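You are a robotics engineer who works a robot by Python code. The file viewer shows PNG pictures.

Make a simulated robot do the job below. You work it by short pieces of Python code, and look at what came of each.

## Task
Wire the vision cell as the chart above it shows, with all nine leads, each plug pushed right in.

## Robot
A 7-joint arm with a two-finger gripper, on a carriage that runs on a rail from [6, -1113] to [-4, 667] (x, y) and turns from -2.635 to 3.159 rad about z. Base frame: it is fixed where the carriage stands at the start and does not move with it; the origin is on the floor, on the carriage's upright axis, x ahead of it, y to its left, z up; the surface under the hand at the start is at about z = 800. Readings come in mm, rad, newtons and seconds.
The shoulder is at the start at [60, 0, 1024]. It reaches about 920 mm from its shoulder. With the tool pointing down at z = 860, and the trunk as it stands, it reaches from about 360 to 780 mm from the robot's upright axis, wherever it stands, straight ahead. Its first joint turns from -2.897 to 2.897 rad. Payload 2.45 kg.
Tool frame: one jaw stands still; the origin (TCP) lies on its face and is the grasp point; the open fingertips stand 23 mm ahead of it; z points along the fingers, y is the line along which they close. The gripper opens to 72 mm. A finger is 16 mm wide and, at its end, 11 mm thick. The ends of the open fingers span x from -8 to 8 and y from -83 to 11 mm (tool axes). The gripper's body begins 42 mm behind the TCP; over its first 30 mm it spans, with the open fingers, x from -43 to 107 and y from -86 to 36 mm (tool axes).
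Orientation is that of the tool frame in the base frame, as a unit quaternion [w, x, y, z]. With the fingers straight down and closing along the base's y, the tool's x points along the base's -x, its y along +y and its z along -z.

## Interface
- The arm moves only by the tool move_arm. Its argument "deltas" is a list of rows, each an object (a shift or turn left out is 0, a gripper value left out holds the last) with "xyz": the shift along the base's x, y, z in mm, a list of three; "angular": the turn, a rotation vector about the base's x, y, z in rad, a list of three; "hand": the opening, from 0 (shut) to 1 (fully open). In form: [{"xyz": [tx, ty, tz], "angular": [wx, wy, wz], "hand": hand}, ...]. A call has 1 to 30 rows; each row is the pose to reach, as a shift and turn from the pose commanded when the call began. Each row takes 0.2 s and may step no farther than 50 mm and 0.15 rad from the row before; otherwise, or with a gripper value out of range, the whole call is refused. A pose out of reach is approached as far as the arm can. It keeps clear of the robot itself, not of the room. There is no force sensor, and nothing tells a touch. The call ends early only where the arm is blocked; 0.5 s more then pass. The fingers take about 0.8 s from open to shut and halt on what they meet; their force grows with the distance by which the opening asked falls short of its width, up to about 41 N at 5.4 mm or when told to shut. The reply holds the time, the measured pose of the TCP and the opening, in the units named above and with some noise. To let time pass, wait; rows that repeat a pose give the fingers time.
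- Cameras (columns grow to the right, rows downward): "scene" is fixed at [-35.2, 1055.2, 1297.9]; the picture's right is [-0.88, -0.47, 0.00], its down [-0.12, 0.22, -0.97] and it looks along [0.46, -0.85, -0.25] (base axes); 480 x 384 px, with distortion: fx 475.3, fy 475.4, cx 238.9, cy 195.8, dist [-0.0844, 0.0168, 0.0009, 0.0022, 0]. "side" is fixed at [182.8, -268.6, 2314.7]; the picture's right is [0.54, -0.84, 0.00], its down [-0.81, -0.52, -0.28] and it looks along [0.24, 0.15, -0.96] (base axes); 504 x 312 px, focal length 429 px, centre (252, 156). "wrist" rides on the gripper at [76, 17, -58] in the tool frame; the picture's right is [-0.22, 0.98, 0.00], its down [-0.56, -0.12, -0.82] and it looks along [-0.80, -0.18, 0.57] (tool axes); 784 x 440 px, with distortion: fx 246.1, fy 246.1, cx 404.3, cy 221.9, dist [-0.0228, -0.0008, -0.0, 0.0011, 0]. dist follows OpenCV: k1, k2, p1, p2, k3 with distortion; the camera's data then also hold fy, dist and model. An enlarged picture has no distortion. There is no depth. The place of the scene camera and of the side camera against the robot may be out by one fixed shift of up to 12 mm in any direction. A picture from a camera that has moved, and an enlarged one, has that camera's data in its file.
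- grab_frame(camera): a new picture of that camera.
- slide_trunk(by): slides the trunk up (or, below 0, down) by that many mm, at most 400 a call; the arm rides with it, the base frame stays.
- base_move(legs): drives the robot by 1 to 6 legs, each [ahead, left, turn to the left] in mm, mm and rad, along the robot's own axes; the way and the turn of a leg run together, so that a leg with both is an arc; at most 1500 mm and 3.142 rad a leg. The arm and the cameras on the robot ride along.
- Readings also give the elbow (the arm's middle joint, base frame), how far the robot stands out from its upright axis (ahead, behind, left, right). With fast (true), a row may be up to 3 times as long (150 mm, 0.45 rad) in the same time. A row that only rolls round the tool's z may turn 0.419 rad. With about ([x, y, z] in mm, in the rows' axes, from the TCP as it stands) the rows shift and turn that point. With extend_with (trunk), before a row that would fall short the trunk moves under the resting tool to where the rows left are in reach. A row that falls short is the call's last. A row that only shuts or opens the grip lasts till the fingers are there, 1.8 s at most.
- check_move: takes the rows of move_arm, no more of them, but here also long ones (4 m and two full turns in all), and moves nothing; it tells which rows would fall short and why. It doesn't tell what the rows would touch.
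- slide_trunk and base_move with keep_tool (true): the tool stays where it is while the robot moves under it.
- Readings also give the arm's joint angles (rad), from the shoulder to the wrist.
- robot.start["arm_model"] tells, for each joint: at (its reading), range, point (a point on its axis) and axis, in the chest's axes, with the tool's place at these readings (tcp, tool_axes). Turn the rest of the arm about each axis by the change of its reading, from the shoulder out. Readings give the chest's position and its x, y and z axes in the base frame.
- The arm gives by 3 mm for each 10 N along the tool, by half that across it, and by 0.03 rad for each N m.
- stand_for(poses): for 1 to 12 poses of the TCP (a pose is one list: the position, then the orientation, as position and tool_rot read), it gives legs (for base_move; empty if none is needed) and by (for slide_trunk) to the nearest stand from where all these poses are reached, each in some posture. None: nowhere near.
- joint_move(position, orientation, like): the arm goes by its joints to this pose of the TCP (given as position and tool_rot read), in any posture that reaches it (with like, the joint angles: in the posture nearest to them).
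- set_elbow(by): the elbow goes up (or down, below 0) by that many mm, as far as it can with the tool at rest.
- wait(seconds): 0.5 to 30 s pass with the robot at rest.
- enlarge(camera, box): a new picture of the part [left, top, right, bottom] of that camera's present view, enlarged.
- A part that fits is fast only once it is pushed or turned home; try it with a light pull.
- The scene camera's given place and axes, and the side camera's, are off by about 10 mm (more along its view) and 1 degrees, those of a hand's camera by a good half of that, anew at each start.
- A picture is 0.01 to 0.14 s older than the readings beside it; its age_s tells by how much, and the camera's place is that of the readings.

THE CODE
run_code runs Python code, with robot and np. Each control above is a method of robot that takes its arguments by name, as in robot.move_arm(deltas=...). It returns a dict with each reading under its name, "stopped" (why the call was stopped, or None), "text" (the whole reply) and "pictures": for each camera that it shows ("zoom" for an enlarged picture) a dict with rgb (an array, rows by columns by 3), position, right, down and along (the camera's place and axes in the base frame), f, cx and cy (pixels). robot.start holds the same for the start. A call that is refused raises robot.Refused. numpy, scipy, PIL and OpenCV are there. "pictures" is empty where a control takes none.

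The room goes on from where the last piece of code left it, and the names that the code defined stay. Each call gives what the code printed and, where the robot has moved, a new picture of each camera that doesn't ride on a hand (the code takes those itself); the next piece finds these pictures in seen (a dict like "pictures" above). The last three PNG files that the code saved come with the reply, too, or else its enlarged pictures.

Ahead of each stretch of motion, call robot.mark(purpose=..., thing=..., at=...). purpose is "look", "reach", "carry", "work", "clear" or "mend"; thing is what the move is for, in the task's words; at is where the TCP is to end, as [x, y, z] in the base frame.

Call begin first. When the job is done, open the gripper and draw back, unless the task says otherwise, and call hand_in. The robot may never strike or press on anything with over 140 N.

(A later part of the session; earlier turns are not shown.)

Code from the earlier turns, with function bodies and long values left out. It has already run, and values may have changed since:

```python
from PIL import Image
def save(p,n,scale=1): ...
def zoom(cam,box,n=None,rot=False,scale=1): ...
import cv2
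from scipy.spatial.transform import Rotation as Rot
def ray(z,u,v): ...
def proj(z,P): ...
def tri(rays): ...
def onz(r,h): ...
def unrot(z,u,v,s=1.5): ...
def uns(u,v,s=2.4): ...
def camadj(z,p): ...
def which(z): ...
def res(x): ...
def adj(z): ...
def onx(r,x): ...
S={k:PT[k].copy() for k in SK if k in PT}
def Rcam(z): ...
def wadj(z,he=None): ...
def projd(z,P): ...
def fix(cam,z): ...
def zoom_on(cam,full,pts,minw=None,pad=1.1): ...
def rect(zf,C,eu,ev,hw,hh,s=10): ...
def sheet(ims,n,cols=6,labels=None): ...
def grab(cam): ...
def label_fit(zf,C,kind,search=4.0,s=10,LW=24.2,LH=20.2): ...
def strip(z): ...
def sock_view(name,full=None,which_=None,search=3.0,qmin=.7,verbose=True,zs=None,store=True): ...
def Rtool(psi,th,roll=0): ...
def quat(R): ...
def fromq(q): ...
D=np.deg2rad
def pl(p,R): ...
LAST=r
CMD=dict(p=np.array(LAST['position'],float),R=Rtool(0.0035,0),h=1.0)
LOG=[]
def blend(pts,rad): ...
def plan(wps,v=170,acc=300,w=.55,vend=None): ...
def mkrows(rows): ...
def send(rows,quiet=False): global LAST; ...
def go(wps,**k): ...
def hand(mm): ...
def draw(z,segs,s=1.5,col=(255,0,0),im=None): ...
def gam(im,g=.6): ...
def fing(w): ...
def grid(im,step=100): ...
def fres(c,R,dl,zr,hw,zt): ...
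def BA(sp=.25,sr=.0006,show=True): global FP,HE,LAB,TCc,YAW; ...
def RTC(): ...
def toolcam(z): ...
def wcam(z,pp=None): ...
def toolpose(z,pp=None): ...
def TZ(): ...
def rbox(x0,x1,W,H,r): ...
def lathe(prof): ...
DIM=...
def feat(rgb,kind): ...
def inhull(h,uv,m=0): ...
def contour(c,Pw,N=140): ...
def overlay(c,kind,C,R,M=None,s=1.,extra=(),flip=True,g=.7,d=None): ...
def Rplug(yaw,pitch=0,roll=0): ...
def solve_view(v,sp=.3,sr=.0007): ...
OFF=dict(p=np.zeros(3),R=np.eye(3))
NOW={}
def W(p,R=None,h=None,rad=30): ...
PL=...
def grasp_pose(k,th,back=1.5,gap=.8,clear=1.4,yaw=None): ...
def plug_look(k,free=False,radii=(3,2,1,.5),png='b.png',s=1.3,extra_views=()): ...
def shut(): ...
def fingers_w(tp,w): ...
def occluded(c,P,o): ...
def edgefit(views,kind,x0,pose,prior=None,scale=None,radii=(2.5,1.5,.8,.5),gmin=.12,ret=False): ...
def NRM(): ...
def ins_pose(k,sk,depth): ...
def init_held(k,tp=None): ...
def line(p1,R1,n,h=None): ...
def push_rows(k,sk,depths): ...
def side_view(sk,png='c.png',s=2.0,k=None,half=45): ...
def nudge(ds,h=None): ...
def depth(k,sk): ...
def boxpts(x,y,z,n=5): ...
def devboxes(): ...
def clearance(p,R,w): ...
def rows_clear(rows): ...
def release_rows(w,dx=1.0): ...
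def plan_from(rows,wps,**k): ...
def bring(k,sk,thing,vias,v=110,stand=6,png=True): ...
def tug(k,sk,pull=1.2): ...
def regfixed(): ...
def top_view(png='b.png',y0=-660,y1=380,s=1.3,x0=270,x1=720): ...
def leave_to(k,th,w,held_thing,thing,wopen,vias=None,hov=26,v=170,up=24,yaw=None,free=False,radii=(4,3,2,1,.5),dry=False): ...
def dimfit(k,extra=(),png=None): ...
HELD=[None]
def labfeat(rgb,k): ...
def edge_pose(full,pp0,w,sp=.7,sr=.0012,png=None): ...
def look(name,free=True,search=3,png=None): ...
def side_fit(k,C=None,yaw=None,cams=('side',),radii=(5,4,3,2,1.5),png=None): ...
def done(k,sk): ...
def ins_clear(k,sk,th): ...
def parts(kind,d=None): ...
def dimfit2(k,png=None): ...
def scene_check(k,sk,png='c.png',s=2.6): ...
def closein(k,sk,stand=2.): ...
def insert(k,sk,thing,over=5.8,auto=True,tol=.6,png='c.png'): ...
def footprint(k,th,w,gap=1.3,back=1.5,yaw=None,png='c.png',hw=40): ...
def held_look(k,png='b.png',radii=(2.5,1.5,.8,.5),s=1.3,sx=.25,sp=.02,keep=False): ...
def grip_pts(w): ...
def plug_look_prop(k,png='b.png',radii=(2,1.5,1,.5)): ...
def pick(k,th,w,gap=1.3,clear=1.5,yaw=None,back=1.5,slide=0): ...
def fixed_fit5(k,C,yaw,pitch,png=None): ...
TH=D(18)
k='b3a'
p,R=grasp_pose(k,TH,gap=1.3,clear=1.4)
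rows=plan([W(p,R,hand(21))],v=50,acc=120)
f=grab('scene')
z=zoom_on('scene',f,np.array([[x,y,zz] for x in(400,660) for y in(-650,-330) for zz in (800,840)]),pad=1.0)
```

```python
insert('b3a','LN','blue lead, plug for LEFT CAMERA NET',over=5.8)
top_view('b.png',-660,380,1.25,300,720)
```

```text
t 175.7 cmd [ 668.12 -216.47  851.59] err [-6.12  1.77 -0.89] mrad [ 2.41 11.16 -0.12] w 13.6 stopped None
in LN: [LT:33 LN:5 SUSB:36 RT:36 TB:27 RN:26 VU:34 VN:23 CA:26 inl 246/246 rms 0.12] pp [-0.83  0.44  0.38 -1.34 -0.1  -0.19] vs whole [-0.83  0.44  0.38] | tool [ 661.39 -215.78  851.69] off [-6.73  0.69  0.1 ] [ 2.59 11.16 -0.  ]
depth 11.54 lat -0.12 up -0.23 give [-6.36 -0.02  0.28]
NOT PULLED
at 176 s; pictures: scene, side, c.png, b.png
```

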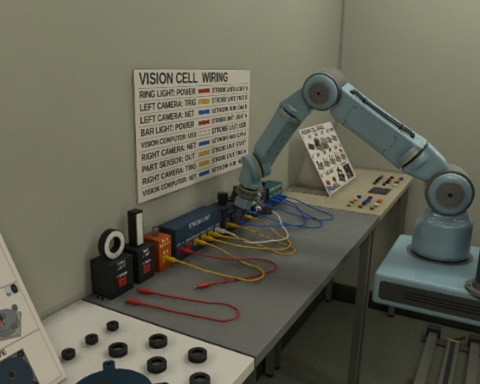

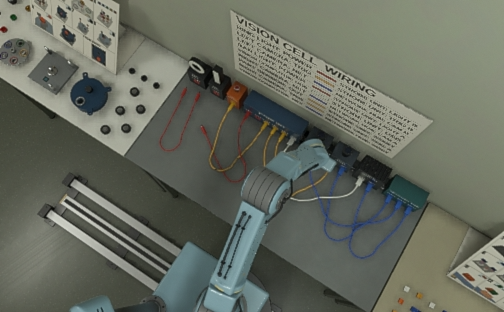

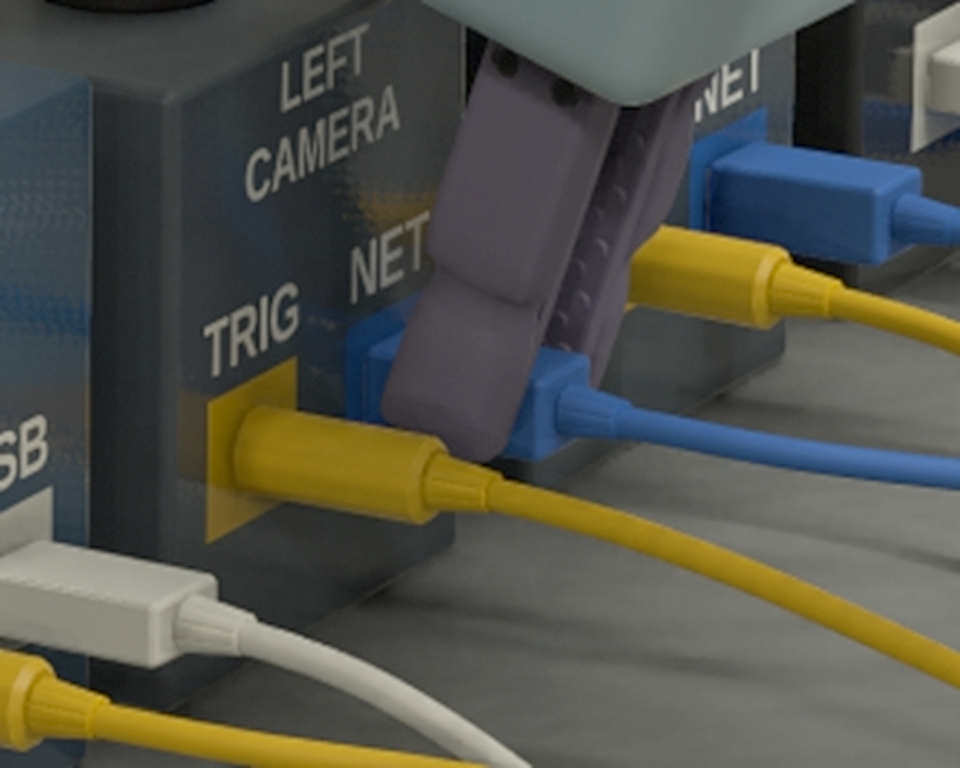

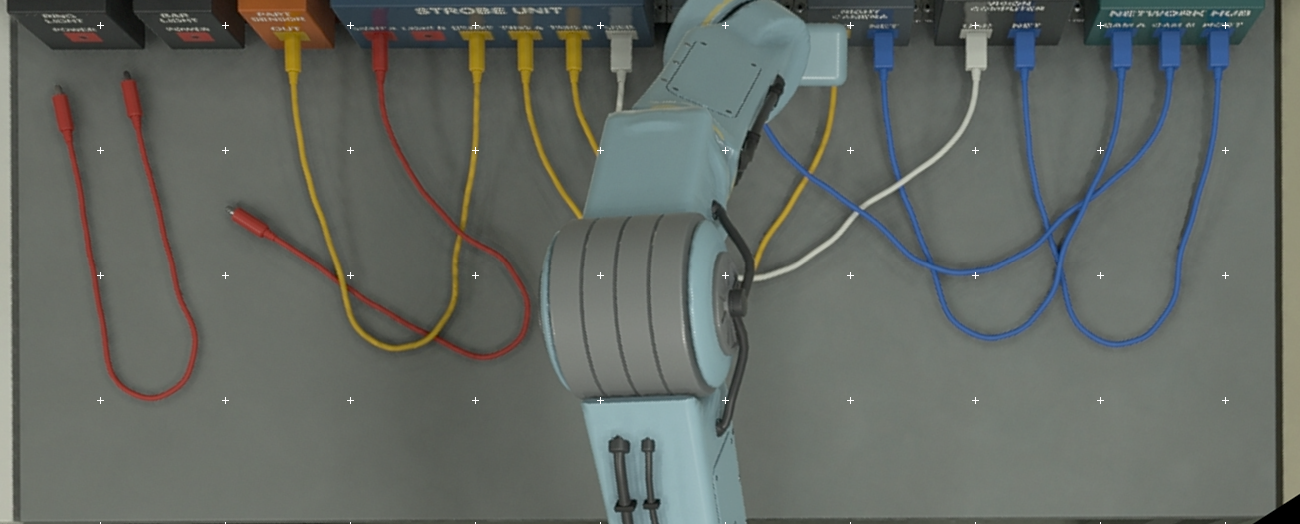

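```python
held_look('b3a',png='b.png',s=1.5)
print(PL['b3a']['tip']-S['LN'])
z=zoom_on('wrist',NOW['full'],S['LN']+np.array([[a,b,c] for a in(-14,0) for b in(-12,12) for c in (0,12)]),pad=1.)
Image.fromarray(np.ascontiguousarray(cv2.resize(gam(z['rgb'],.6),None,fx=1.5,fy=1.5,interpolation=cv2.INTER_CUBIC)[::-1,::-1])).save('a.png')
for r in LOG[-12:]: print(r[0],r[1],r[3],r[5])
```

```text
b3a held g [-1.58 -6.74 20.77] shift [-0.1   0.06  0.05] deg [-0.03  0.    0.02] n 50 44 rms 1.16 | ypr [-0.06 -0.54  0.5 ] tip [ 695.24 -222.4   832.12]
[11.44 -0.02 -0.18]
151.9 [ 662.33 -179.47  850.96] [ 661.4 -176.9  850.3] 17.2
155.6 [ 534.54 -596.57  852.38] [ 534.5 -594.8  852.2] 23.3
157.6 [ 538.53 -597.34  826.51] [ 538.1 -595.9  825.5] 13.8
160.1 [ 648.29 -543.64  852.52] [ 647.1 -542.3  852.8] 13.8
162.6 [ 671.77 -543.28  851.63] [ 665.5 -541.4  851.5] 13.8
163.5 [ 664.5  -543.31  851.63] [ 665.2 -541.3  851.1] 13.8
164.0 [ 665.49 -542.11  851.62] [ 664.5 -541.1  851.7] 18.8
166.1 [ 583.96 -468.92  859.64] [ 582.6 -466.5  860.7] 20.8
168.0 [ 586.56 -491.01  837.35] [ 585.4 -489.2  836.7] 20.4
169.8 [ 586.44 -490.37  825.74] [ 586.1 -488.7  826.9] 13.6
173.9 [ 645.16 -216.68  851.17] [ 644.6 -214.1  850.1] 13.6
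175.7 [ 668.12 -216.47  851.59] [ 662.  -214.7  850.7] 13.6
at 176 s; pictures: b.png, a.png
```

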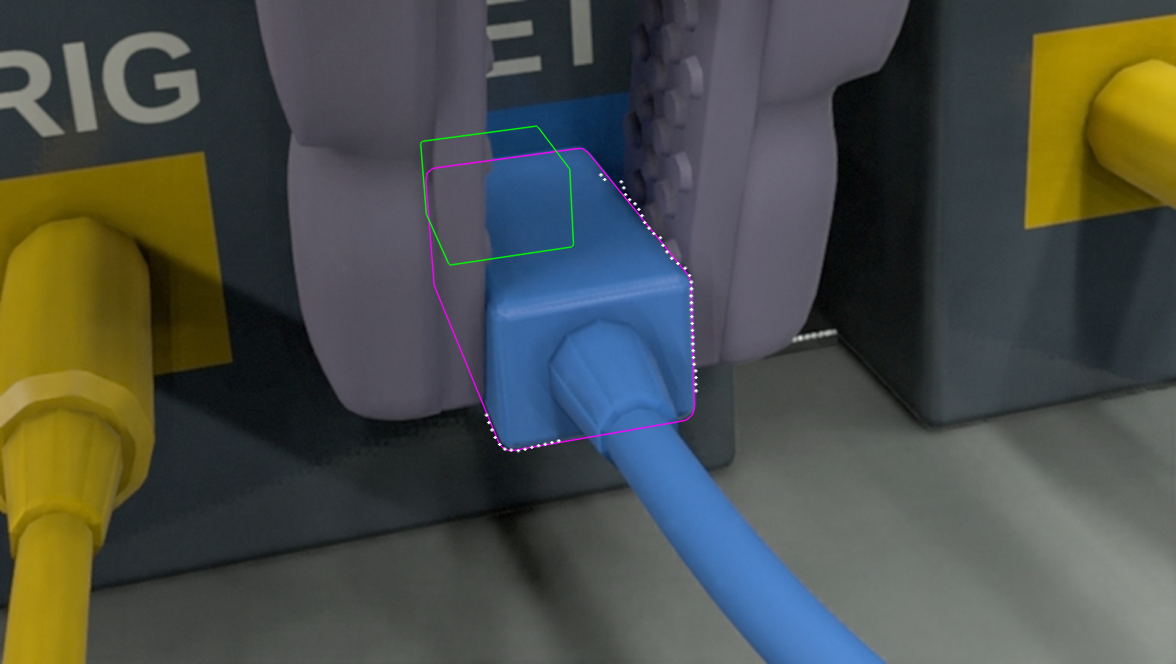

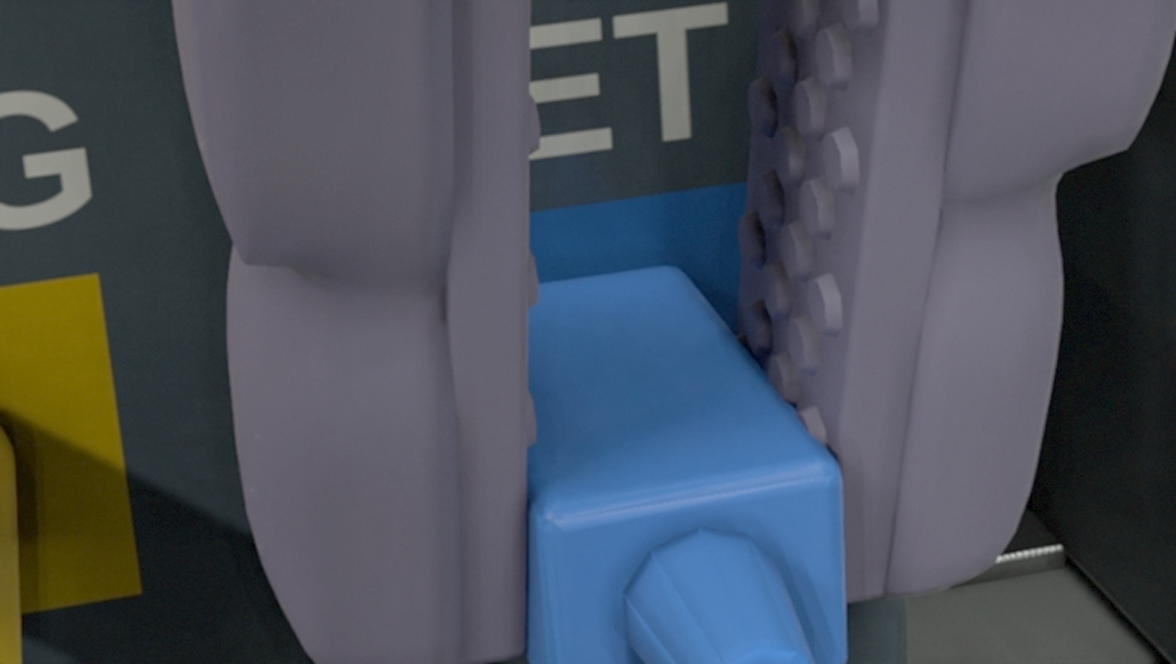

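```python
tug('b3a','LN')
side_view('LN','c.png',2.,half=15);
```

```text
t 176.4 cmd [ 660.56 -216.51  851.59] err [ 1.04  1.71 -1.19] mrad [ 1.76 -2.99  3.79] w 13.6 stopped None
pull LN: [LT:32 LN:5 SUSB:36 RT:37 TB:27 RN:26 VU:34 VN:22 CA:26 inl 245/245 rms 0.16] pp [ 1.28  0.43 -0.06  1.41  0.18  0.38] vs whole [ 1.28  0.43 -0.06] | tool [ 661.12 -215.84  851.39] off [ 0.56  0.67 -0.2 ] [ 1.23 -1.2   2.26]
depth 11.53 lat -0.12 up -0.11 give [ 0.93 -0.04 -0.02]
HOLDS -0.01
at 176 s; pictures: scene, side, c.png
```

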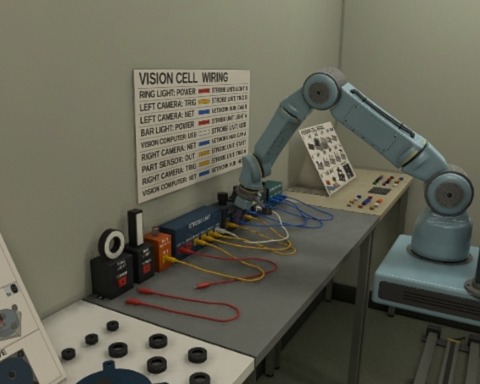

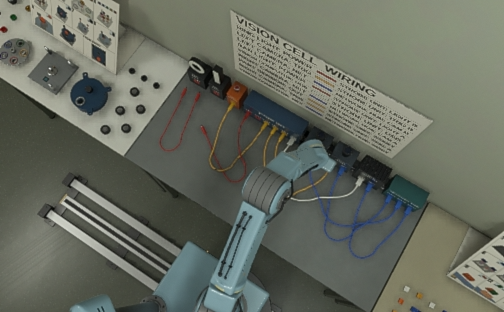

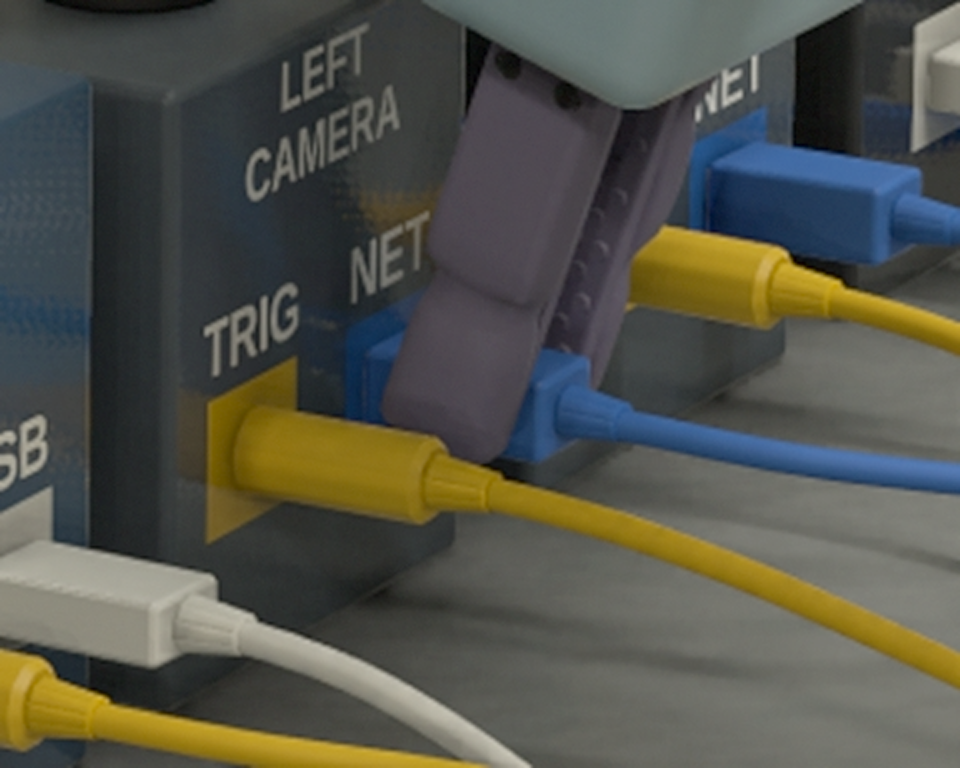

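```python
done('b3a','LN')
print(DIM['r'],[k for k in PL])
PL['r1a']=dict(kind='r',C=np.array([630,331,TZ()+DIM['r']['H']/2]),yaw=D(10),pitch=0,roll=0)
if 'r1b' not in PL: PL['r1b']=dict(kind='r',C=np.array([640,274,TZ()+DIM['r']['H']/2]),yaw=D(12),pitch=0,roll=0)
side_fit('r2a',C=(542,180),yaw=58,cams=('side','scene'),png='a.png')
side_fit('r1a',C=(629,329),yaw=11,cams=('side','scene'),png='b.png')
side_fit('r1b',C=(641,274),yaw=12,cams=('side','scene'),png='c.png')
print({k:v for k,v in LAST.items() if k not in('text','pictures')})
```

```text
{'L': 28.0, 'W': 12.0, 'H': 12.0, 'Ln': 10.0, 'Wn': 5.5, 'Hn': 5.5, 'r': 1.3, 'rf': 0.6} ['b2a', 'b2b', 'r1b', 'r2a', 'r2b', 'y1a', 'y1b', 'y2a', 'y2b', 'wa', 'wb', 'y3a', 'y3b', 'b1a', 'b1b', 'b3a', 'b3b']
side fit r2a [540.77 178.86 806.3 ] yaw 58.1 moved [-1.6  -1.37  0.  ] 242 171 1.47
side fit r1a [628.33 328.91 806.3 ] yaw 12.1 moved [-1.67 -2.09  0.  ] 240 145 1.47
side fit r1b [639.9  274.07 806.3 ] yaw 11.7 moved [ 0.36 -0.19  0.  ] 242 189 1.63
{'stopped': None, 't': 176.4, 'position': [661.6, -214.8, 850.4], 'tool_rot': [0.163, -0.001, 0.987, 0.004], 'width': 13.6, 'joint angles': [-0.173, 0.85, -0.246, 1.702, 0.49, 0.377, -0.586], 'elbow': [387.1, -174.2, 1265.6], "joints allow a turn about the tool's z of": [4.363, -3.665], 'trunk travel left (down, up)': [-507.0, 83.0], 'robot x, y, heading': [3.1, -226.7, 0.001], 'stands out': [686.0, 228.0, 1100.0, 1100.0], 'chest position': [1.5, -222.2, 1023.8], 'chest axes': [[1.0, 0.0035, -0.0002], [-0.0035, 1.0, 0.0], [0.0002, 0.0, 1.0]]}
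at 176 s; pictures: a.png, b.png, c.png
```

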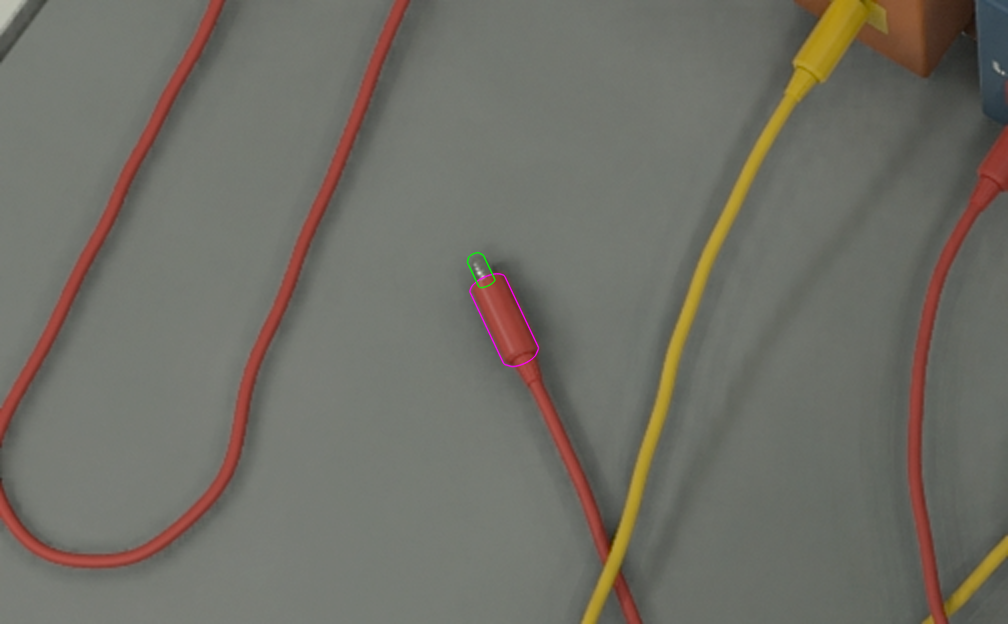

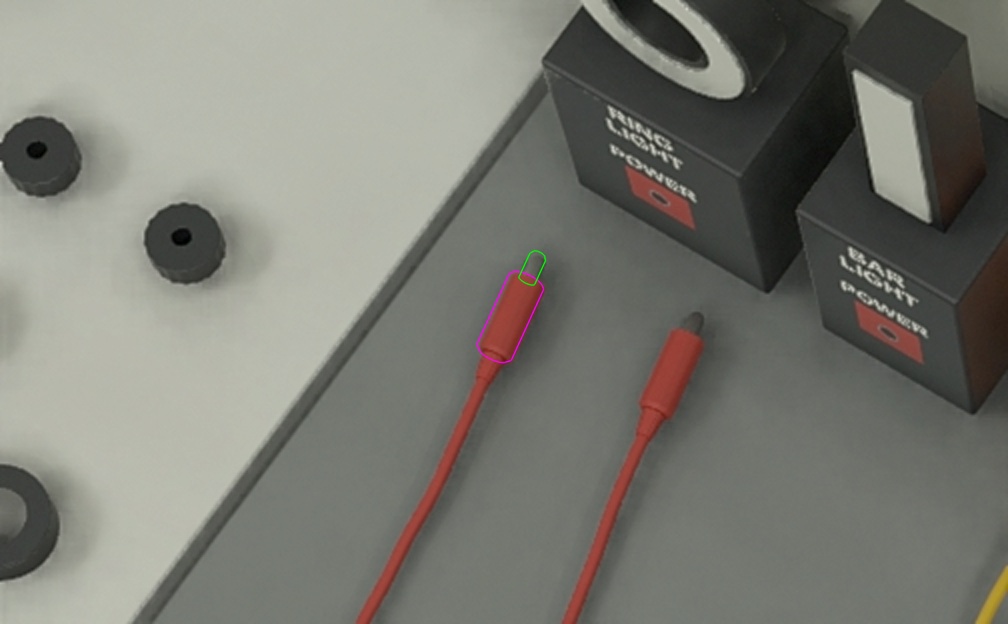

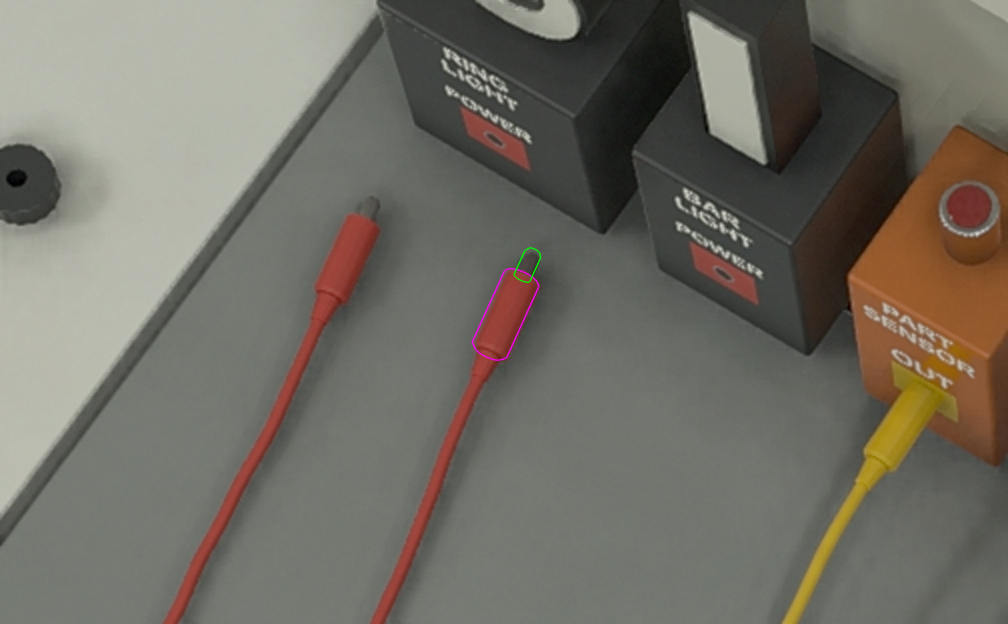

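```python
def q_(R):
    x,y,z,w=Rot.from_matrix(R).as_quat();return [w,x,y,z]
poses=[]
for k,sk in(('r2a','bar'),('r1a','ring'),('r1b','LB')):
    p,R=grasp_pose(k,TH,gap=1.3);poses.append(list(p)+q_(R));print(k,p,clearance(p,R,20))
    g=R.T@(PL[k]['C']-p);R2=Rtool(YAW,TH);p2=S[sk]+NRM()*(-14)-R2@g;poses.append(list(p2+NRM()*5)+q_(R2));print(sk,p2,clearance(p2,R2,18))
r=robot.stand_for(poses=[[float(v) for v in p] for p in poses]);print(r['text'])
```

```text
r2a [530.39 176.01 826.04] (np.float64(75.03691886557328), np.float64(38.497314009189154))
bar [659.77 222.34 852.04] (np.float64(7.201167808517312), np.float64(64.49731400918915))
r1a [619.06 334.39 826.04] (np.float64(25.0438340976184), np.float64(38.497314009189154))
ring [659.34 310.27 852.04] (np.float64(6.929223675539561), np.float64(64.49731400918915))
r1b [630.66 279.61 826.04] (np.float64(13.959141175668833), np.float64(38.497314009189154))
LB [660.63  39.63 852.04] (np.float64(7.215871384184197), np.float64(64.49731400918915))
legs: [[-0.5, 302.3, 0.0]]
by: 0.0
at 176 s; pictures: scene, side
```

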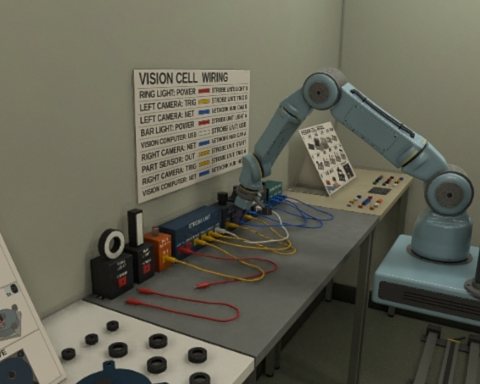

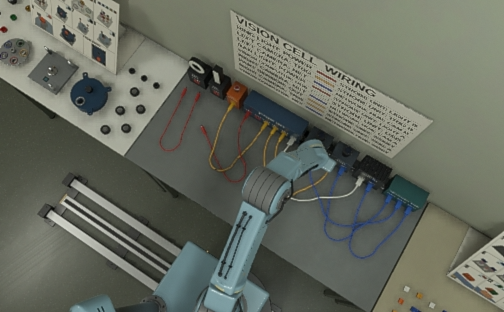

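```python
SH=np.array([0,375.,0])
rows=[]
for p in poses:
    P=np.array(p[:3])-SH;R=fromq(p[3:]);rows.append((P,R,.3))
r=robot.check_move(deltas=mkrows([(CMD['p']+[-60,0,45],CMD['R'],.3)]+rows));print(r['text'])
```

```text
every row is in reach
at 176 s; pictures: scene, side
```

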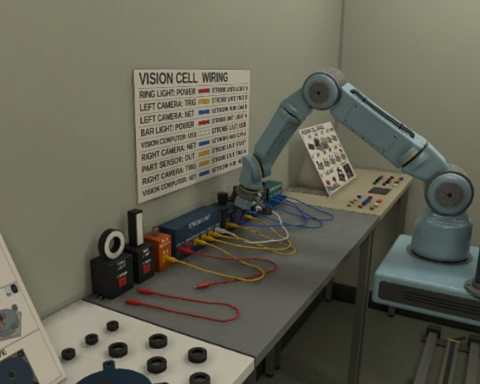

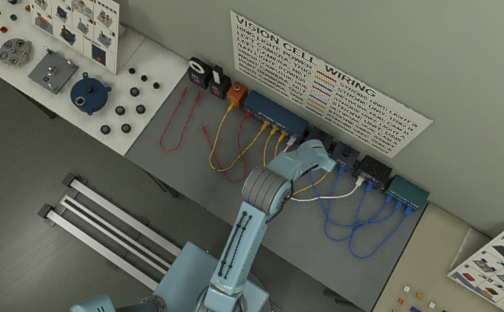

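```python
k='r2a';p,R=grasp_pose(k,TH,gap=1.3);SH=np.array([-2.,375.,0])
rel=release_rows(20);p1=rel[-1][0]+[-9,0,26]
top=p-np.array([R[0,2],R[1,2],0])*24+[0,0,66]
rows=plan_from(rel,[(p1,None,None,14),W(top-SH+[50,-6,0],Rtool(D(18),TH),hand(20),40),W(top-SH,R,hand(20))],v=150,acc=220)
print(len(rows),rows_clear(rows))
robot.mark(purpose='clear',thing='blue lead, plug in LEFT CAMERA NET',at=list(map(float,p1+OFF['p'])))
send(rows[:2],quiet=True)
robot.mark(purpose='reach',thing='red lead, plug for BAR LIGHT POWER',at=list(map(float,p)))
send(rows[2:])
b0=dict(LAST)
r=robot.base_move(legs=[[-2.,375.,0.]]);print(r['text']);LAST=r
print(np.array(r['position'])-b0['position'],np.array(r['chest position'])-b0['chest position'],np.array(r['robot x, y, heading'])-b0['robot x, y, heading'],Rot.from_matrix(fromq(r['tool_rot'])@fromq(b0['tool_rot']).T).as_rotvec())
```

```text
16 [ 7.73 63.24]
t 180.2 cmd [ 528.83 -206.    892.23] err [-0.23  2.6  -1.33] mrad [ 4.06  0.2  -2.79] w 19.6 stopped None
t: 182.8
position: [527.2, 171.4, 891.4]
tool_rot: [0.141, -0.475, 0.865, 0.076]
width: 19.6
joint angles: [0.335, 0.623, 0.34, 2.086, 0.182, 0.365, -1.417]
elbow: [313.6, 79.6, 1332.7]
trunk travel left (down, up): [-507.0, 83.0]
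robot x, y, heading: [-3.8, 151.8, 0.002]
stands out: [597.0, 228.0, 724.0, 1477.0]
chest position: [-1.9, 153.0, 1023.9]
chest axes: [[1.0, 0.0035, -0.0001], [-0.0035, 1.0, 0.0], [0.0001, 0.0, 1.0]]
[ -1.4 374.8   0.5] [ -3.3 375.4  -0.2] [ -6.9 378.5   0. ] [-0. -0. -0.]
at 183 s; pictures: scene, side
```

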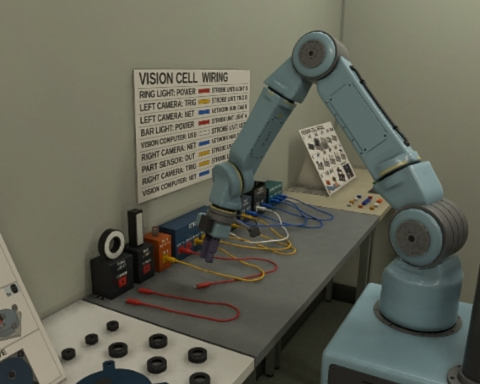

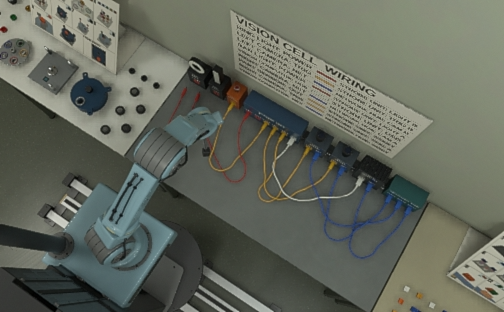

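```python
CMD['p']=CMD['p']+np.array([-2.1,375.2,0])
look('above r2a',png='a.png');plug_look('r2a',radii=(4,3,2,1,.5))
footprint('r2a',TH,20)
```

```text
above r2a: [LA:42 out:41 LB:38 bar:22 ring:56 inl 199/199 rms 0.13] pp [-1.87 -0.96  0.73  0.53 -0.07  0.12] vs whole [-1.51 -1.31  0.54] | tool [525.96 170.29 892.4 ] off [-0.78  1.09  0.17] [ 3.8   1.42 -3.13]
r2a C [542.19 180.09 805.97] moved [ 1.42  1.23 -0.32] ypr [57.74 -0.26 -0.18] n 118 118 rms 0.69
at 183 s; pictures: a.png, b.png, c.png
```

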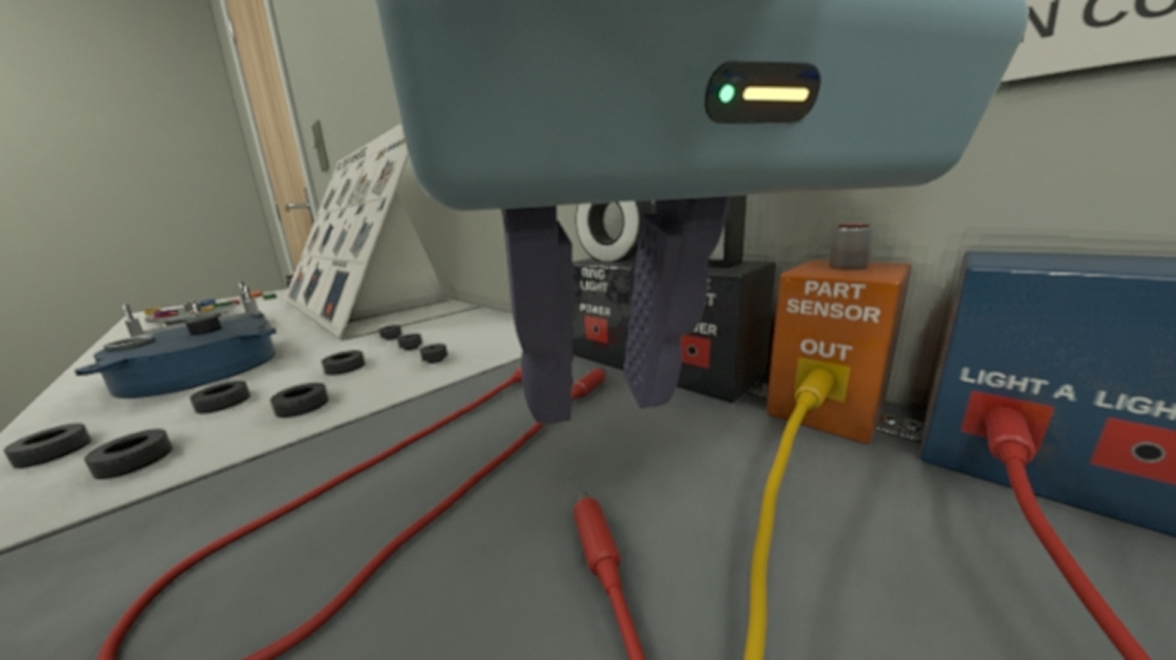

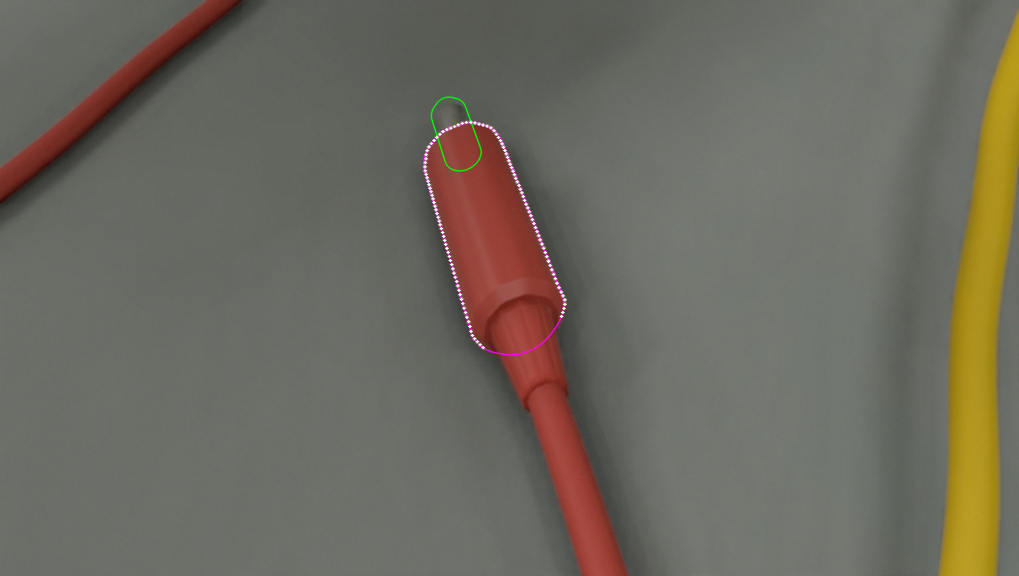

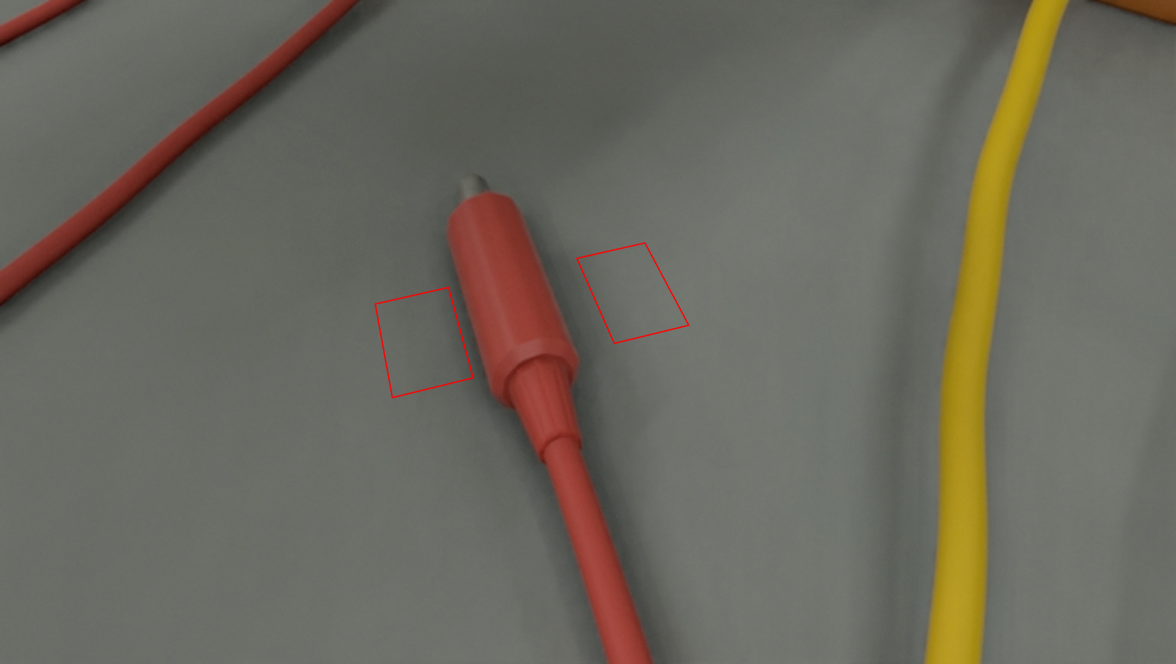

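```python
robot.mark(purpose='reach',thing='red lead, plug for BAR LIGHT POWER',at=list(map(float,grasp_pose('r2a',TH,gap=1.3)[0])))
PL['r2a']['C'][2]=806.15
pick('r2a',TH,20,gap=1.4,clear=1.4)
held_look('r2a',png='b.png',keep=True);
```

```text
clear [73.96 38.5 ]
t 186.3 cmd [532.46 176.21 825.87] err [-0.16  2.39 -0.57] mrad [ 9.45 -2.23 -4.72] w 10.4 stopped None
grip r2a: [out:37 LA:36 bar:38 ring:19 inl 130/130 rms 0.11] pp [-0.39  0.13 -0.02  0.37  0.01 -0.08] vs whole [-0.33 -0.12  0.03] | tool [532.22 176.46 824.81] off [-0.23  0.25 -1.06] [ 9.81 -2.93 -3.99]
g0 [-2.06 -5.2  20.36] tips over table 0.2
r2a held g [-1.58 -5.27 20.54] shift [-0.4  -0.07 -0.33] deg [0.11 0.44 0.  ] n 62 59 rms 0.85 | ypr [57.8   0.17 -0.03] tip [553.74 200.7  805.89]
at 186 s; pictures: scene, side, b.png
```

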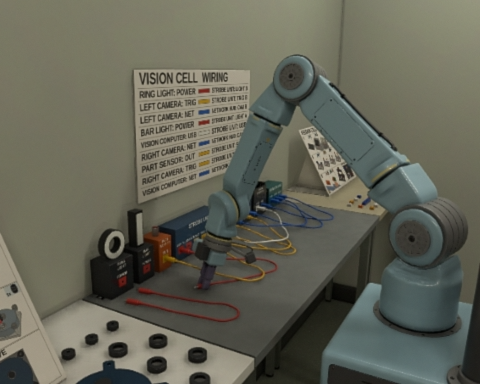

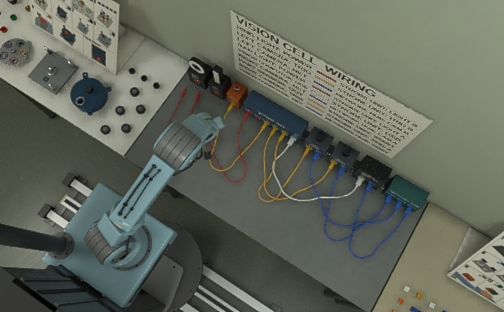

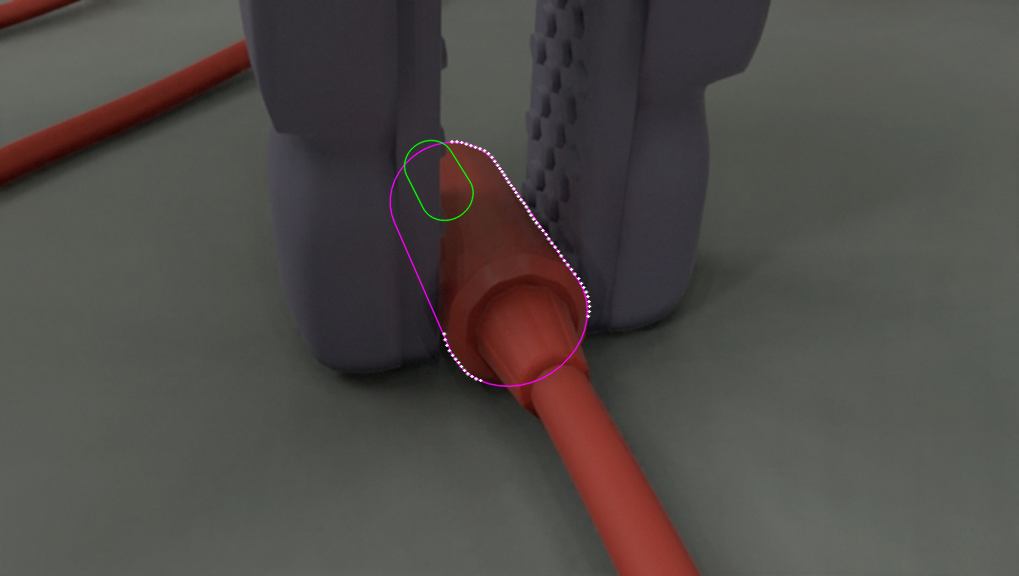

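```python
bring('r2a','bar','red lead, plug for BAR LIGHT POWER',lambda p,R:[(CMD['p']+[4,4,20],None,None,14),W(p+[-26,-2,1],R,None,20)],v=100,stand=5)
scene_check('r2a','bar')
```

```text
15 clear [22.1 41.8]
t 189.9 cmd [645.55 219.16 851.14] err [-0.85  1.54 -1.14] mrad [-0.76 -7.39 -2.59] w 10.4 stopped None
pre bar: [bar:3 ring:56 out:34 LA:35 LB:29 START:36 TA:21 TB:21 SUSB:22 inl 257/257 rms 0.10] pp [ 0.89 -0.61  0.25 -1.06 -0.19  0.77] vs whole [ 0.25 -0.01  0.  ] | tool [644.37 219.42 851.31] off [-1.18  0.26  0.17] [-0.71 -9.   -2.5 ]
r2a held g [-1.17 -5.29 20.28] shift [-0.67 -0.09  0.04] deg [ 0.05 -0.02 -0.  ] n 47 36 rms 1.16 | ypr [ 0.24  0.47 -0.26] tip [676.05 214.17 832.71]
tip - socket [-5.67 -0.97  0.41]
scene shift [[1.1, 1.4], [0.9, 1.2]] px/mm 2.38
at 190 s; pictures: scene, side, a.png, b.png, c.png
```

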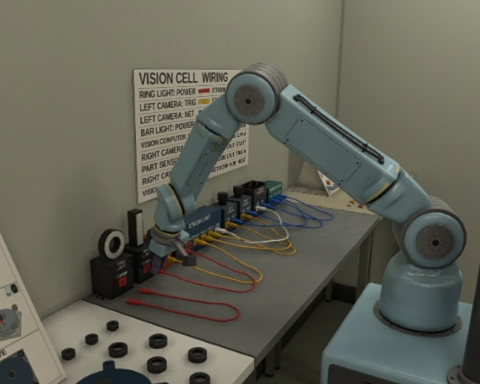

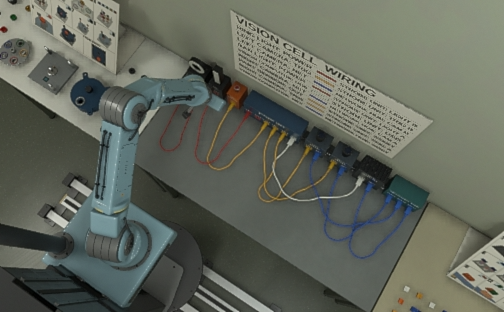

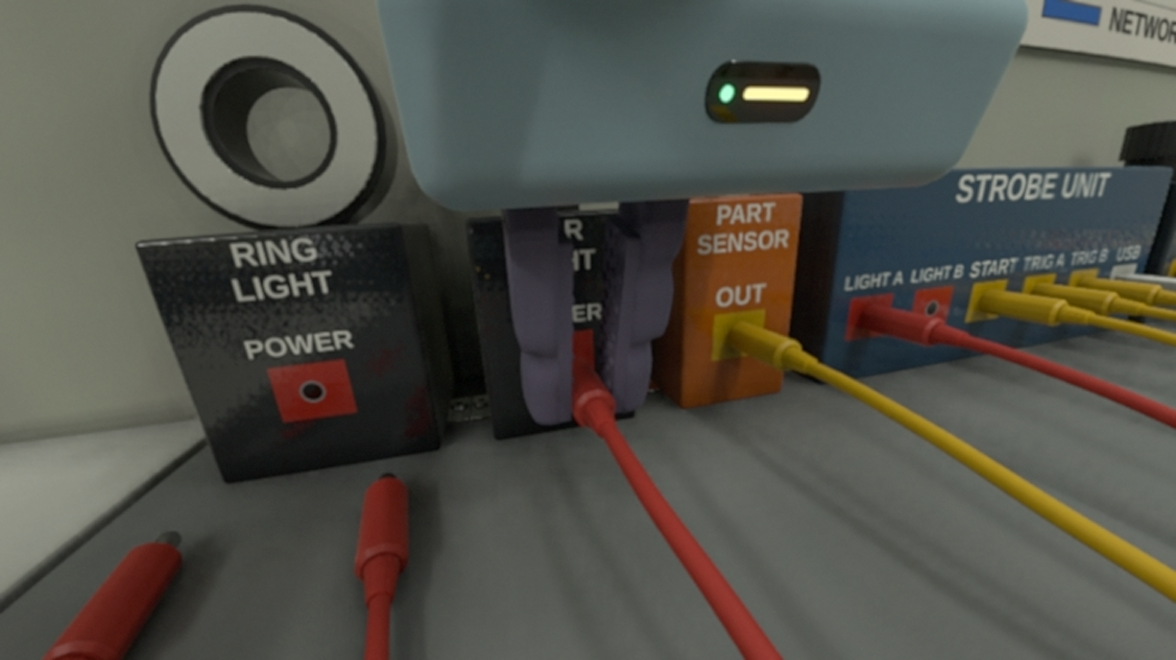

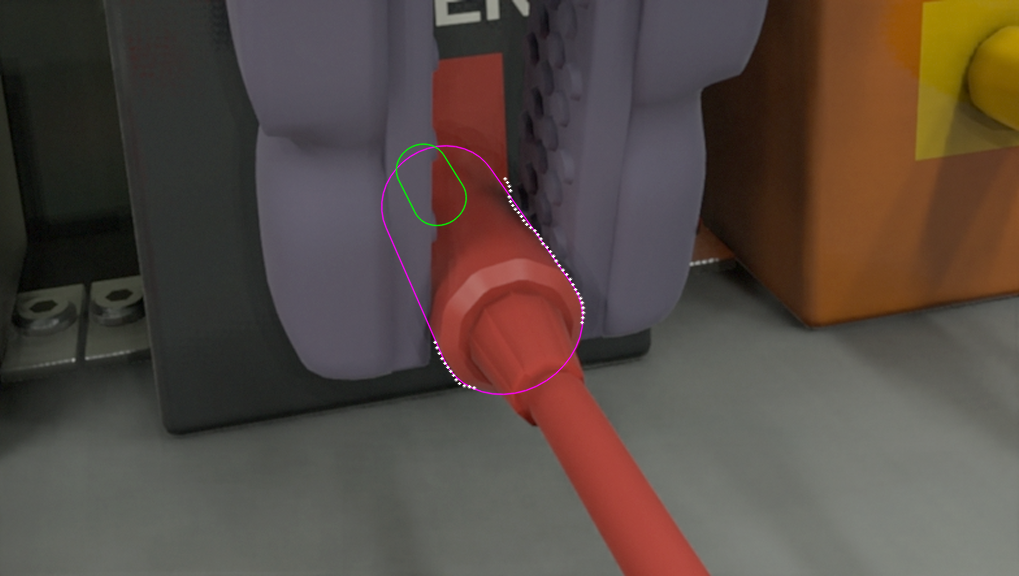

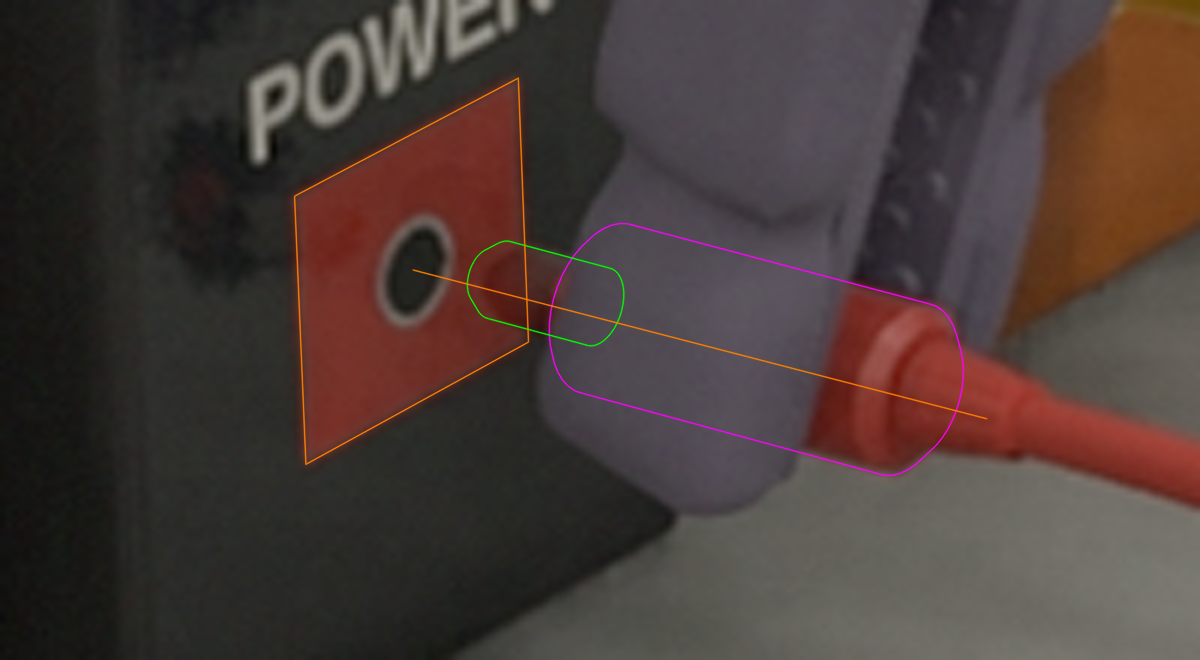

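```python
q=PL['r2a'];q['g']=q['g0']+(q['g']-q['g0'])*.35
print(LAST['joint angles'],LAST['elbow'])
r=robot.check_move(deltas=mkrows(push_rows('r2a','bar',[0,8,15.5])));print(r['text'])
insert('r2a','bar','red lead, plug for BAR LIGHT POWER',over=5.2)
```

```text
[-0.344, 0.845, -0.325, 1.747, 0.56, 0.354, -0.522] [369.1, 252.9, 1267.7]
every row is in reach
t 191.7 cmd [666.14 220.04 851.03] err [-5.74  1.36 -0.43] mrad [ 1.2   4.54 -6.12] w 10.4 stopped None
in bar: [bar:3 ring:56 out:37 LA:40 LB:30 START:31 TA:21 TB:21 SUSB:17 inl 256/256 rms 0.12] pp [ 0.17 -0.84 -0.72 -0.52  0.06  1.36] vs whole [ 0.09 -0.18  0.01] | tool [660.61 220.42 851.46] off [-5.53  0.38  0.42] [ 0.15  5.14 -5.76]
depth 10.80 lat 0.07 up -0.21 give [-4.35  0.12  0.25]
t 192.3 cmd [660.59 220.01 851.03] err [-0.39  1.39 -0.73] mrad [ 0.62 -7.63 -2.18] w 10.4 stopped None
pull bar: [bar:3 ring:56 out:37 LA:40 LB:29 START:32 TA:21 TB:21 SUSB:16 inl 255/255 rms 0.11] pp [-0.43  0.59  0.16  0.52  0.21 -1.07] vs whole [-0.19  0.06  0.05] | tool [660.39 220.35 851.2 ] off [-0.2   0.34  0.16] [-0.64 -5.55 -3.1 ]
depth 10.80 lat 0.07 up -0.12 give [ 0.98  0.08 -0.01]
HOLDS 0.0
at 192 s; pictures: scene, side, c.png
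```

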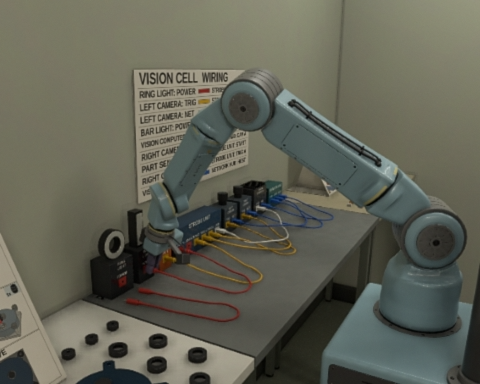

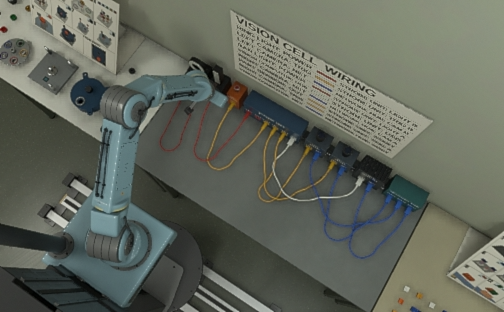

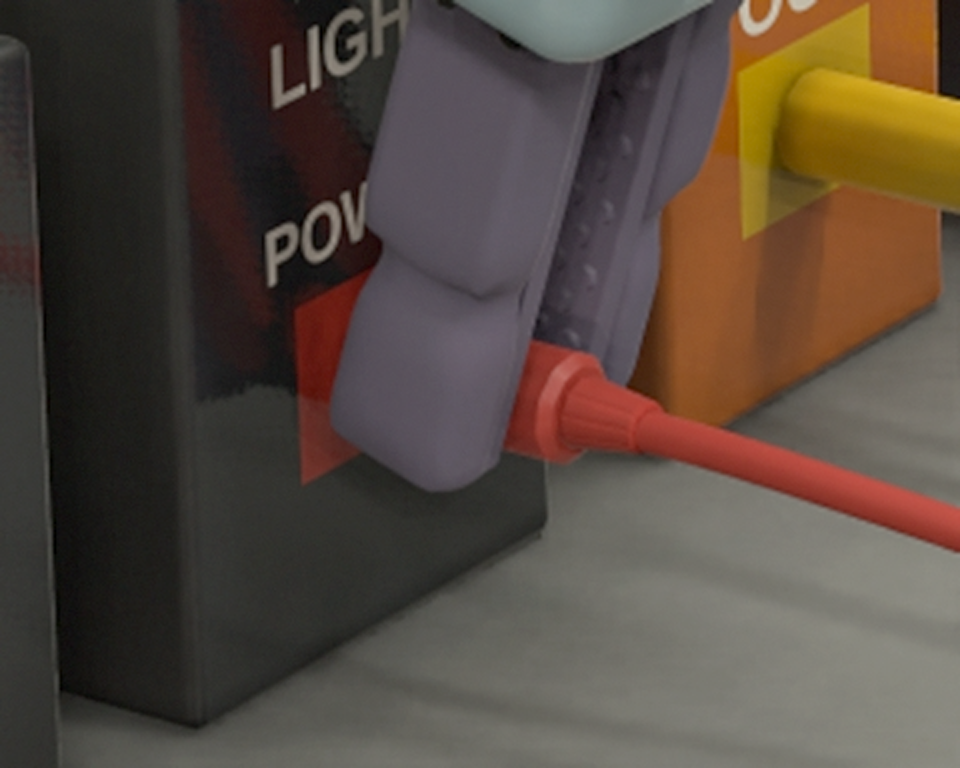

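```python
done('r2a','bar')
print(devboxes())
rows=leave_to('r1a',TH,20,'red lead, plug in BAR LIGHT POWER','last red lead, plug for RING LIGHT POWER',17.5,v=130,dry=True)
print(np.array([r[0] for r in rows]))
```

```text
[(0, np.float64(266.07378707184665), np.float64(340.07378707184665), np.float64(886.2968126743837)), (0, np.float64(184.14137689263953), np.float64(246.14137689263953), np.float64(886.2968126743837)), (0, np.float64(112.17697421132874), np.float64(166.17697421132874), np.float64(887.2968126743837)), (0, np.float64(-143.39958186020795), np.float64(94.31147002283808), np.float64(895.2968126743837)), (0, np.float64(-244.38065145318865), np.float64(-162.44182791385785), np.float64(888.2968126743837)), (0, np.float64(-346.24162328991196), np.float64(-264.2965959532548), np.float64(888.2968126743837)), (0, np.float64(-465.0671296540721), np.float64(-367.13580876550185), np.float64(906.2968126743837)), (2, np.float64(-463.0671296540721), np.float64(-369.13580876550185), np.float64(918.2968126743837)), (0, np.float64(-610.7372195226766), np.float64(-486.9697739690611), np.float64(885.2968126743837)), (16, np.float64(-222.38065145318865), np.float64(-184.44182791385785), np.float64(928.2968126743837)), (16, np.float64(-324.24162328991196), np.float64(-286.2965959532548), np.float64(928.2968126743837)), (14, np.float64(201.14137689263953), np.float64(229.14137689263953), np.float64(978.2968126743837)), (12, np.float64(265.07378707184665), np.float64(341.07378707184665), np.float64(962.2968126743837)), (14, np.float64(129.17697421132874), np.float64(149.17697421132874), np.float64(910.2968126743837))]
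11 clear [ 6.43 63.01]
[[661.59 220.32 851.03]
 [661.58 221.22 851.03]
 [660.21 221.22 854.68]
 [656.02 221.52 865.58]
 [648.3  234.58 874.25]
 [640.86 257.77 872.9 ]
 [633.4  281.04 871.54]
 [626.04 303.97 868.07]
 [620.57 321.03 860.54]
 [617.58 330.34 854.15]
 [616.62 333.36 851.88]]
at 192 s; pictures: none, as the robot has not moved
```

```python
leave_to('r1a',TH,20,'red lead, plug in BAR LIGHT POWER','last red lead, plug for RING LIGHT POWER',17.5,v=130)
side_view('bar','c.png',2.,half=15);
```

```text
11 clear [ 6.43 63.01]
t 195.1 cmd [616.62 333.36 851.88] err [-0.72  1.44 -0.08] mrad [ 1.72 -3.4  -1.56] w 20.4 stopped None
hover r1a: [ring:20 bar:33 out:41 LA:33 inl 127/127 rms 0.10] pp [ 1.62 -1.95 -0.57  0.72  0.01 -0.29] vs whole [ 1.62 -1.95 -0.57] | tool [615.45 332.65 851.51] off [-1.17 -0.71 -0.36] [ 1.03 -4.83 -1.27]
r1a C [629.15 329.23 805.91] moved [ 0.82  0.32 -0.39] ypr [12.03  0.31  0.28] n 109 109 rms 0.70
at 195 s; pictures: scene, side, a.png, b.png, c.png
```

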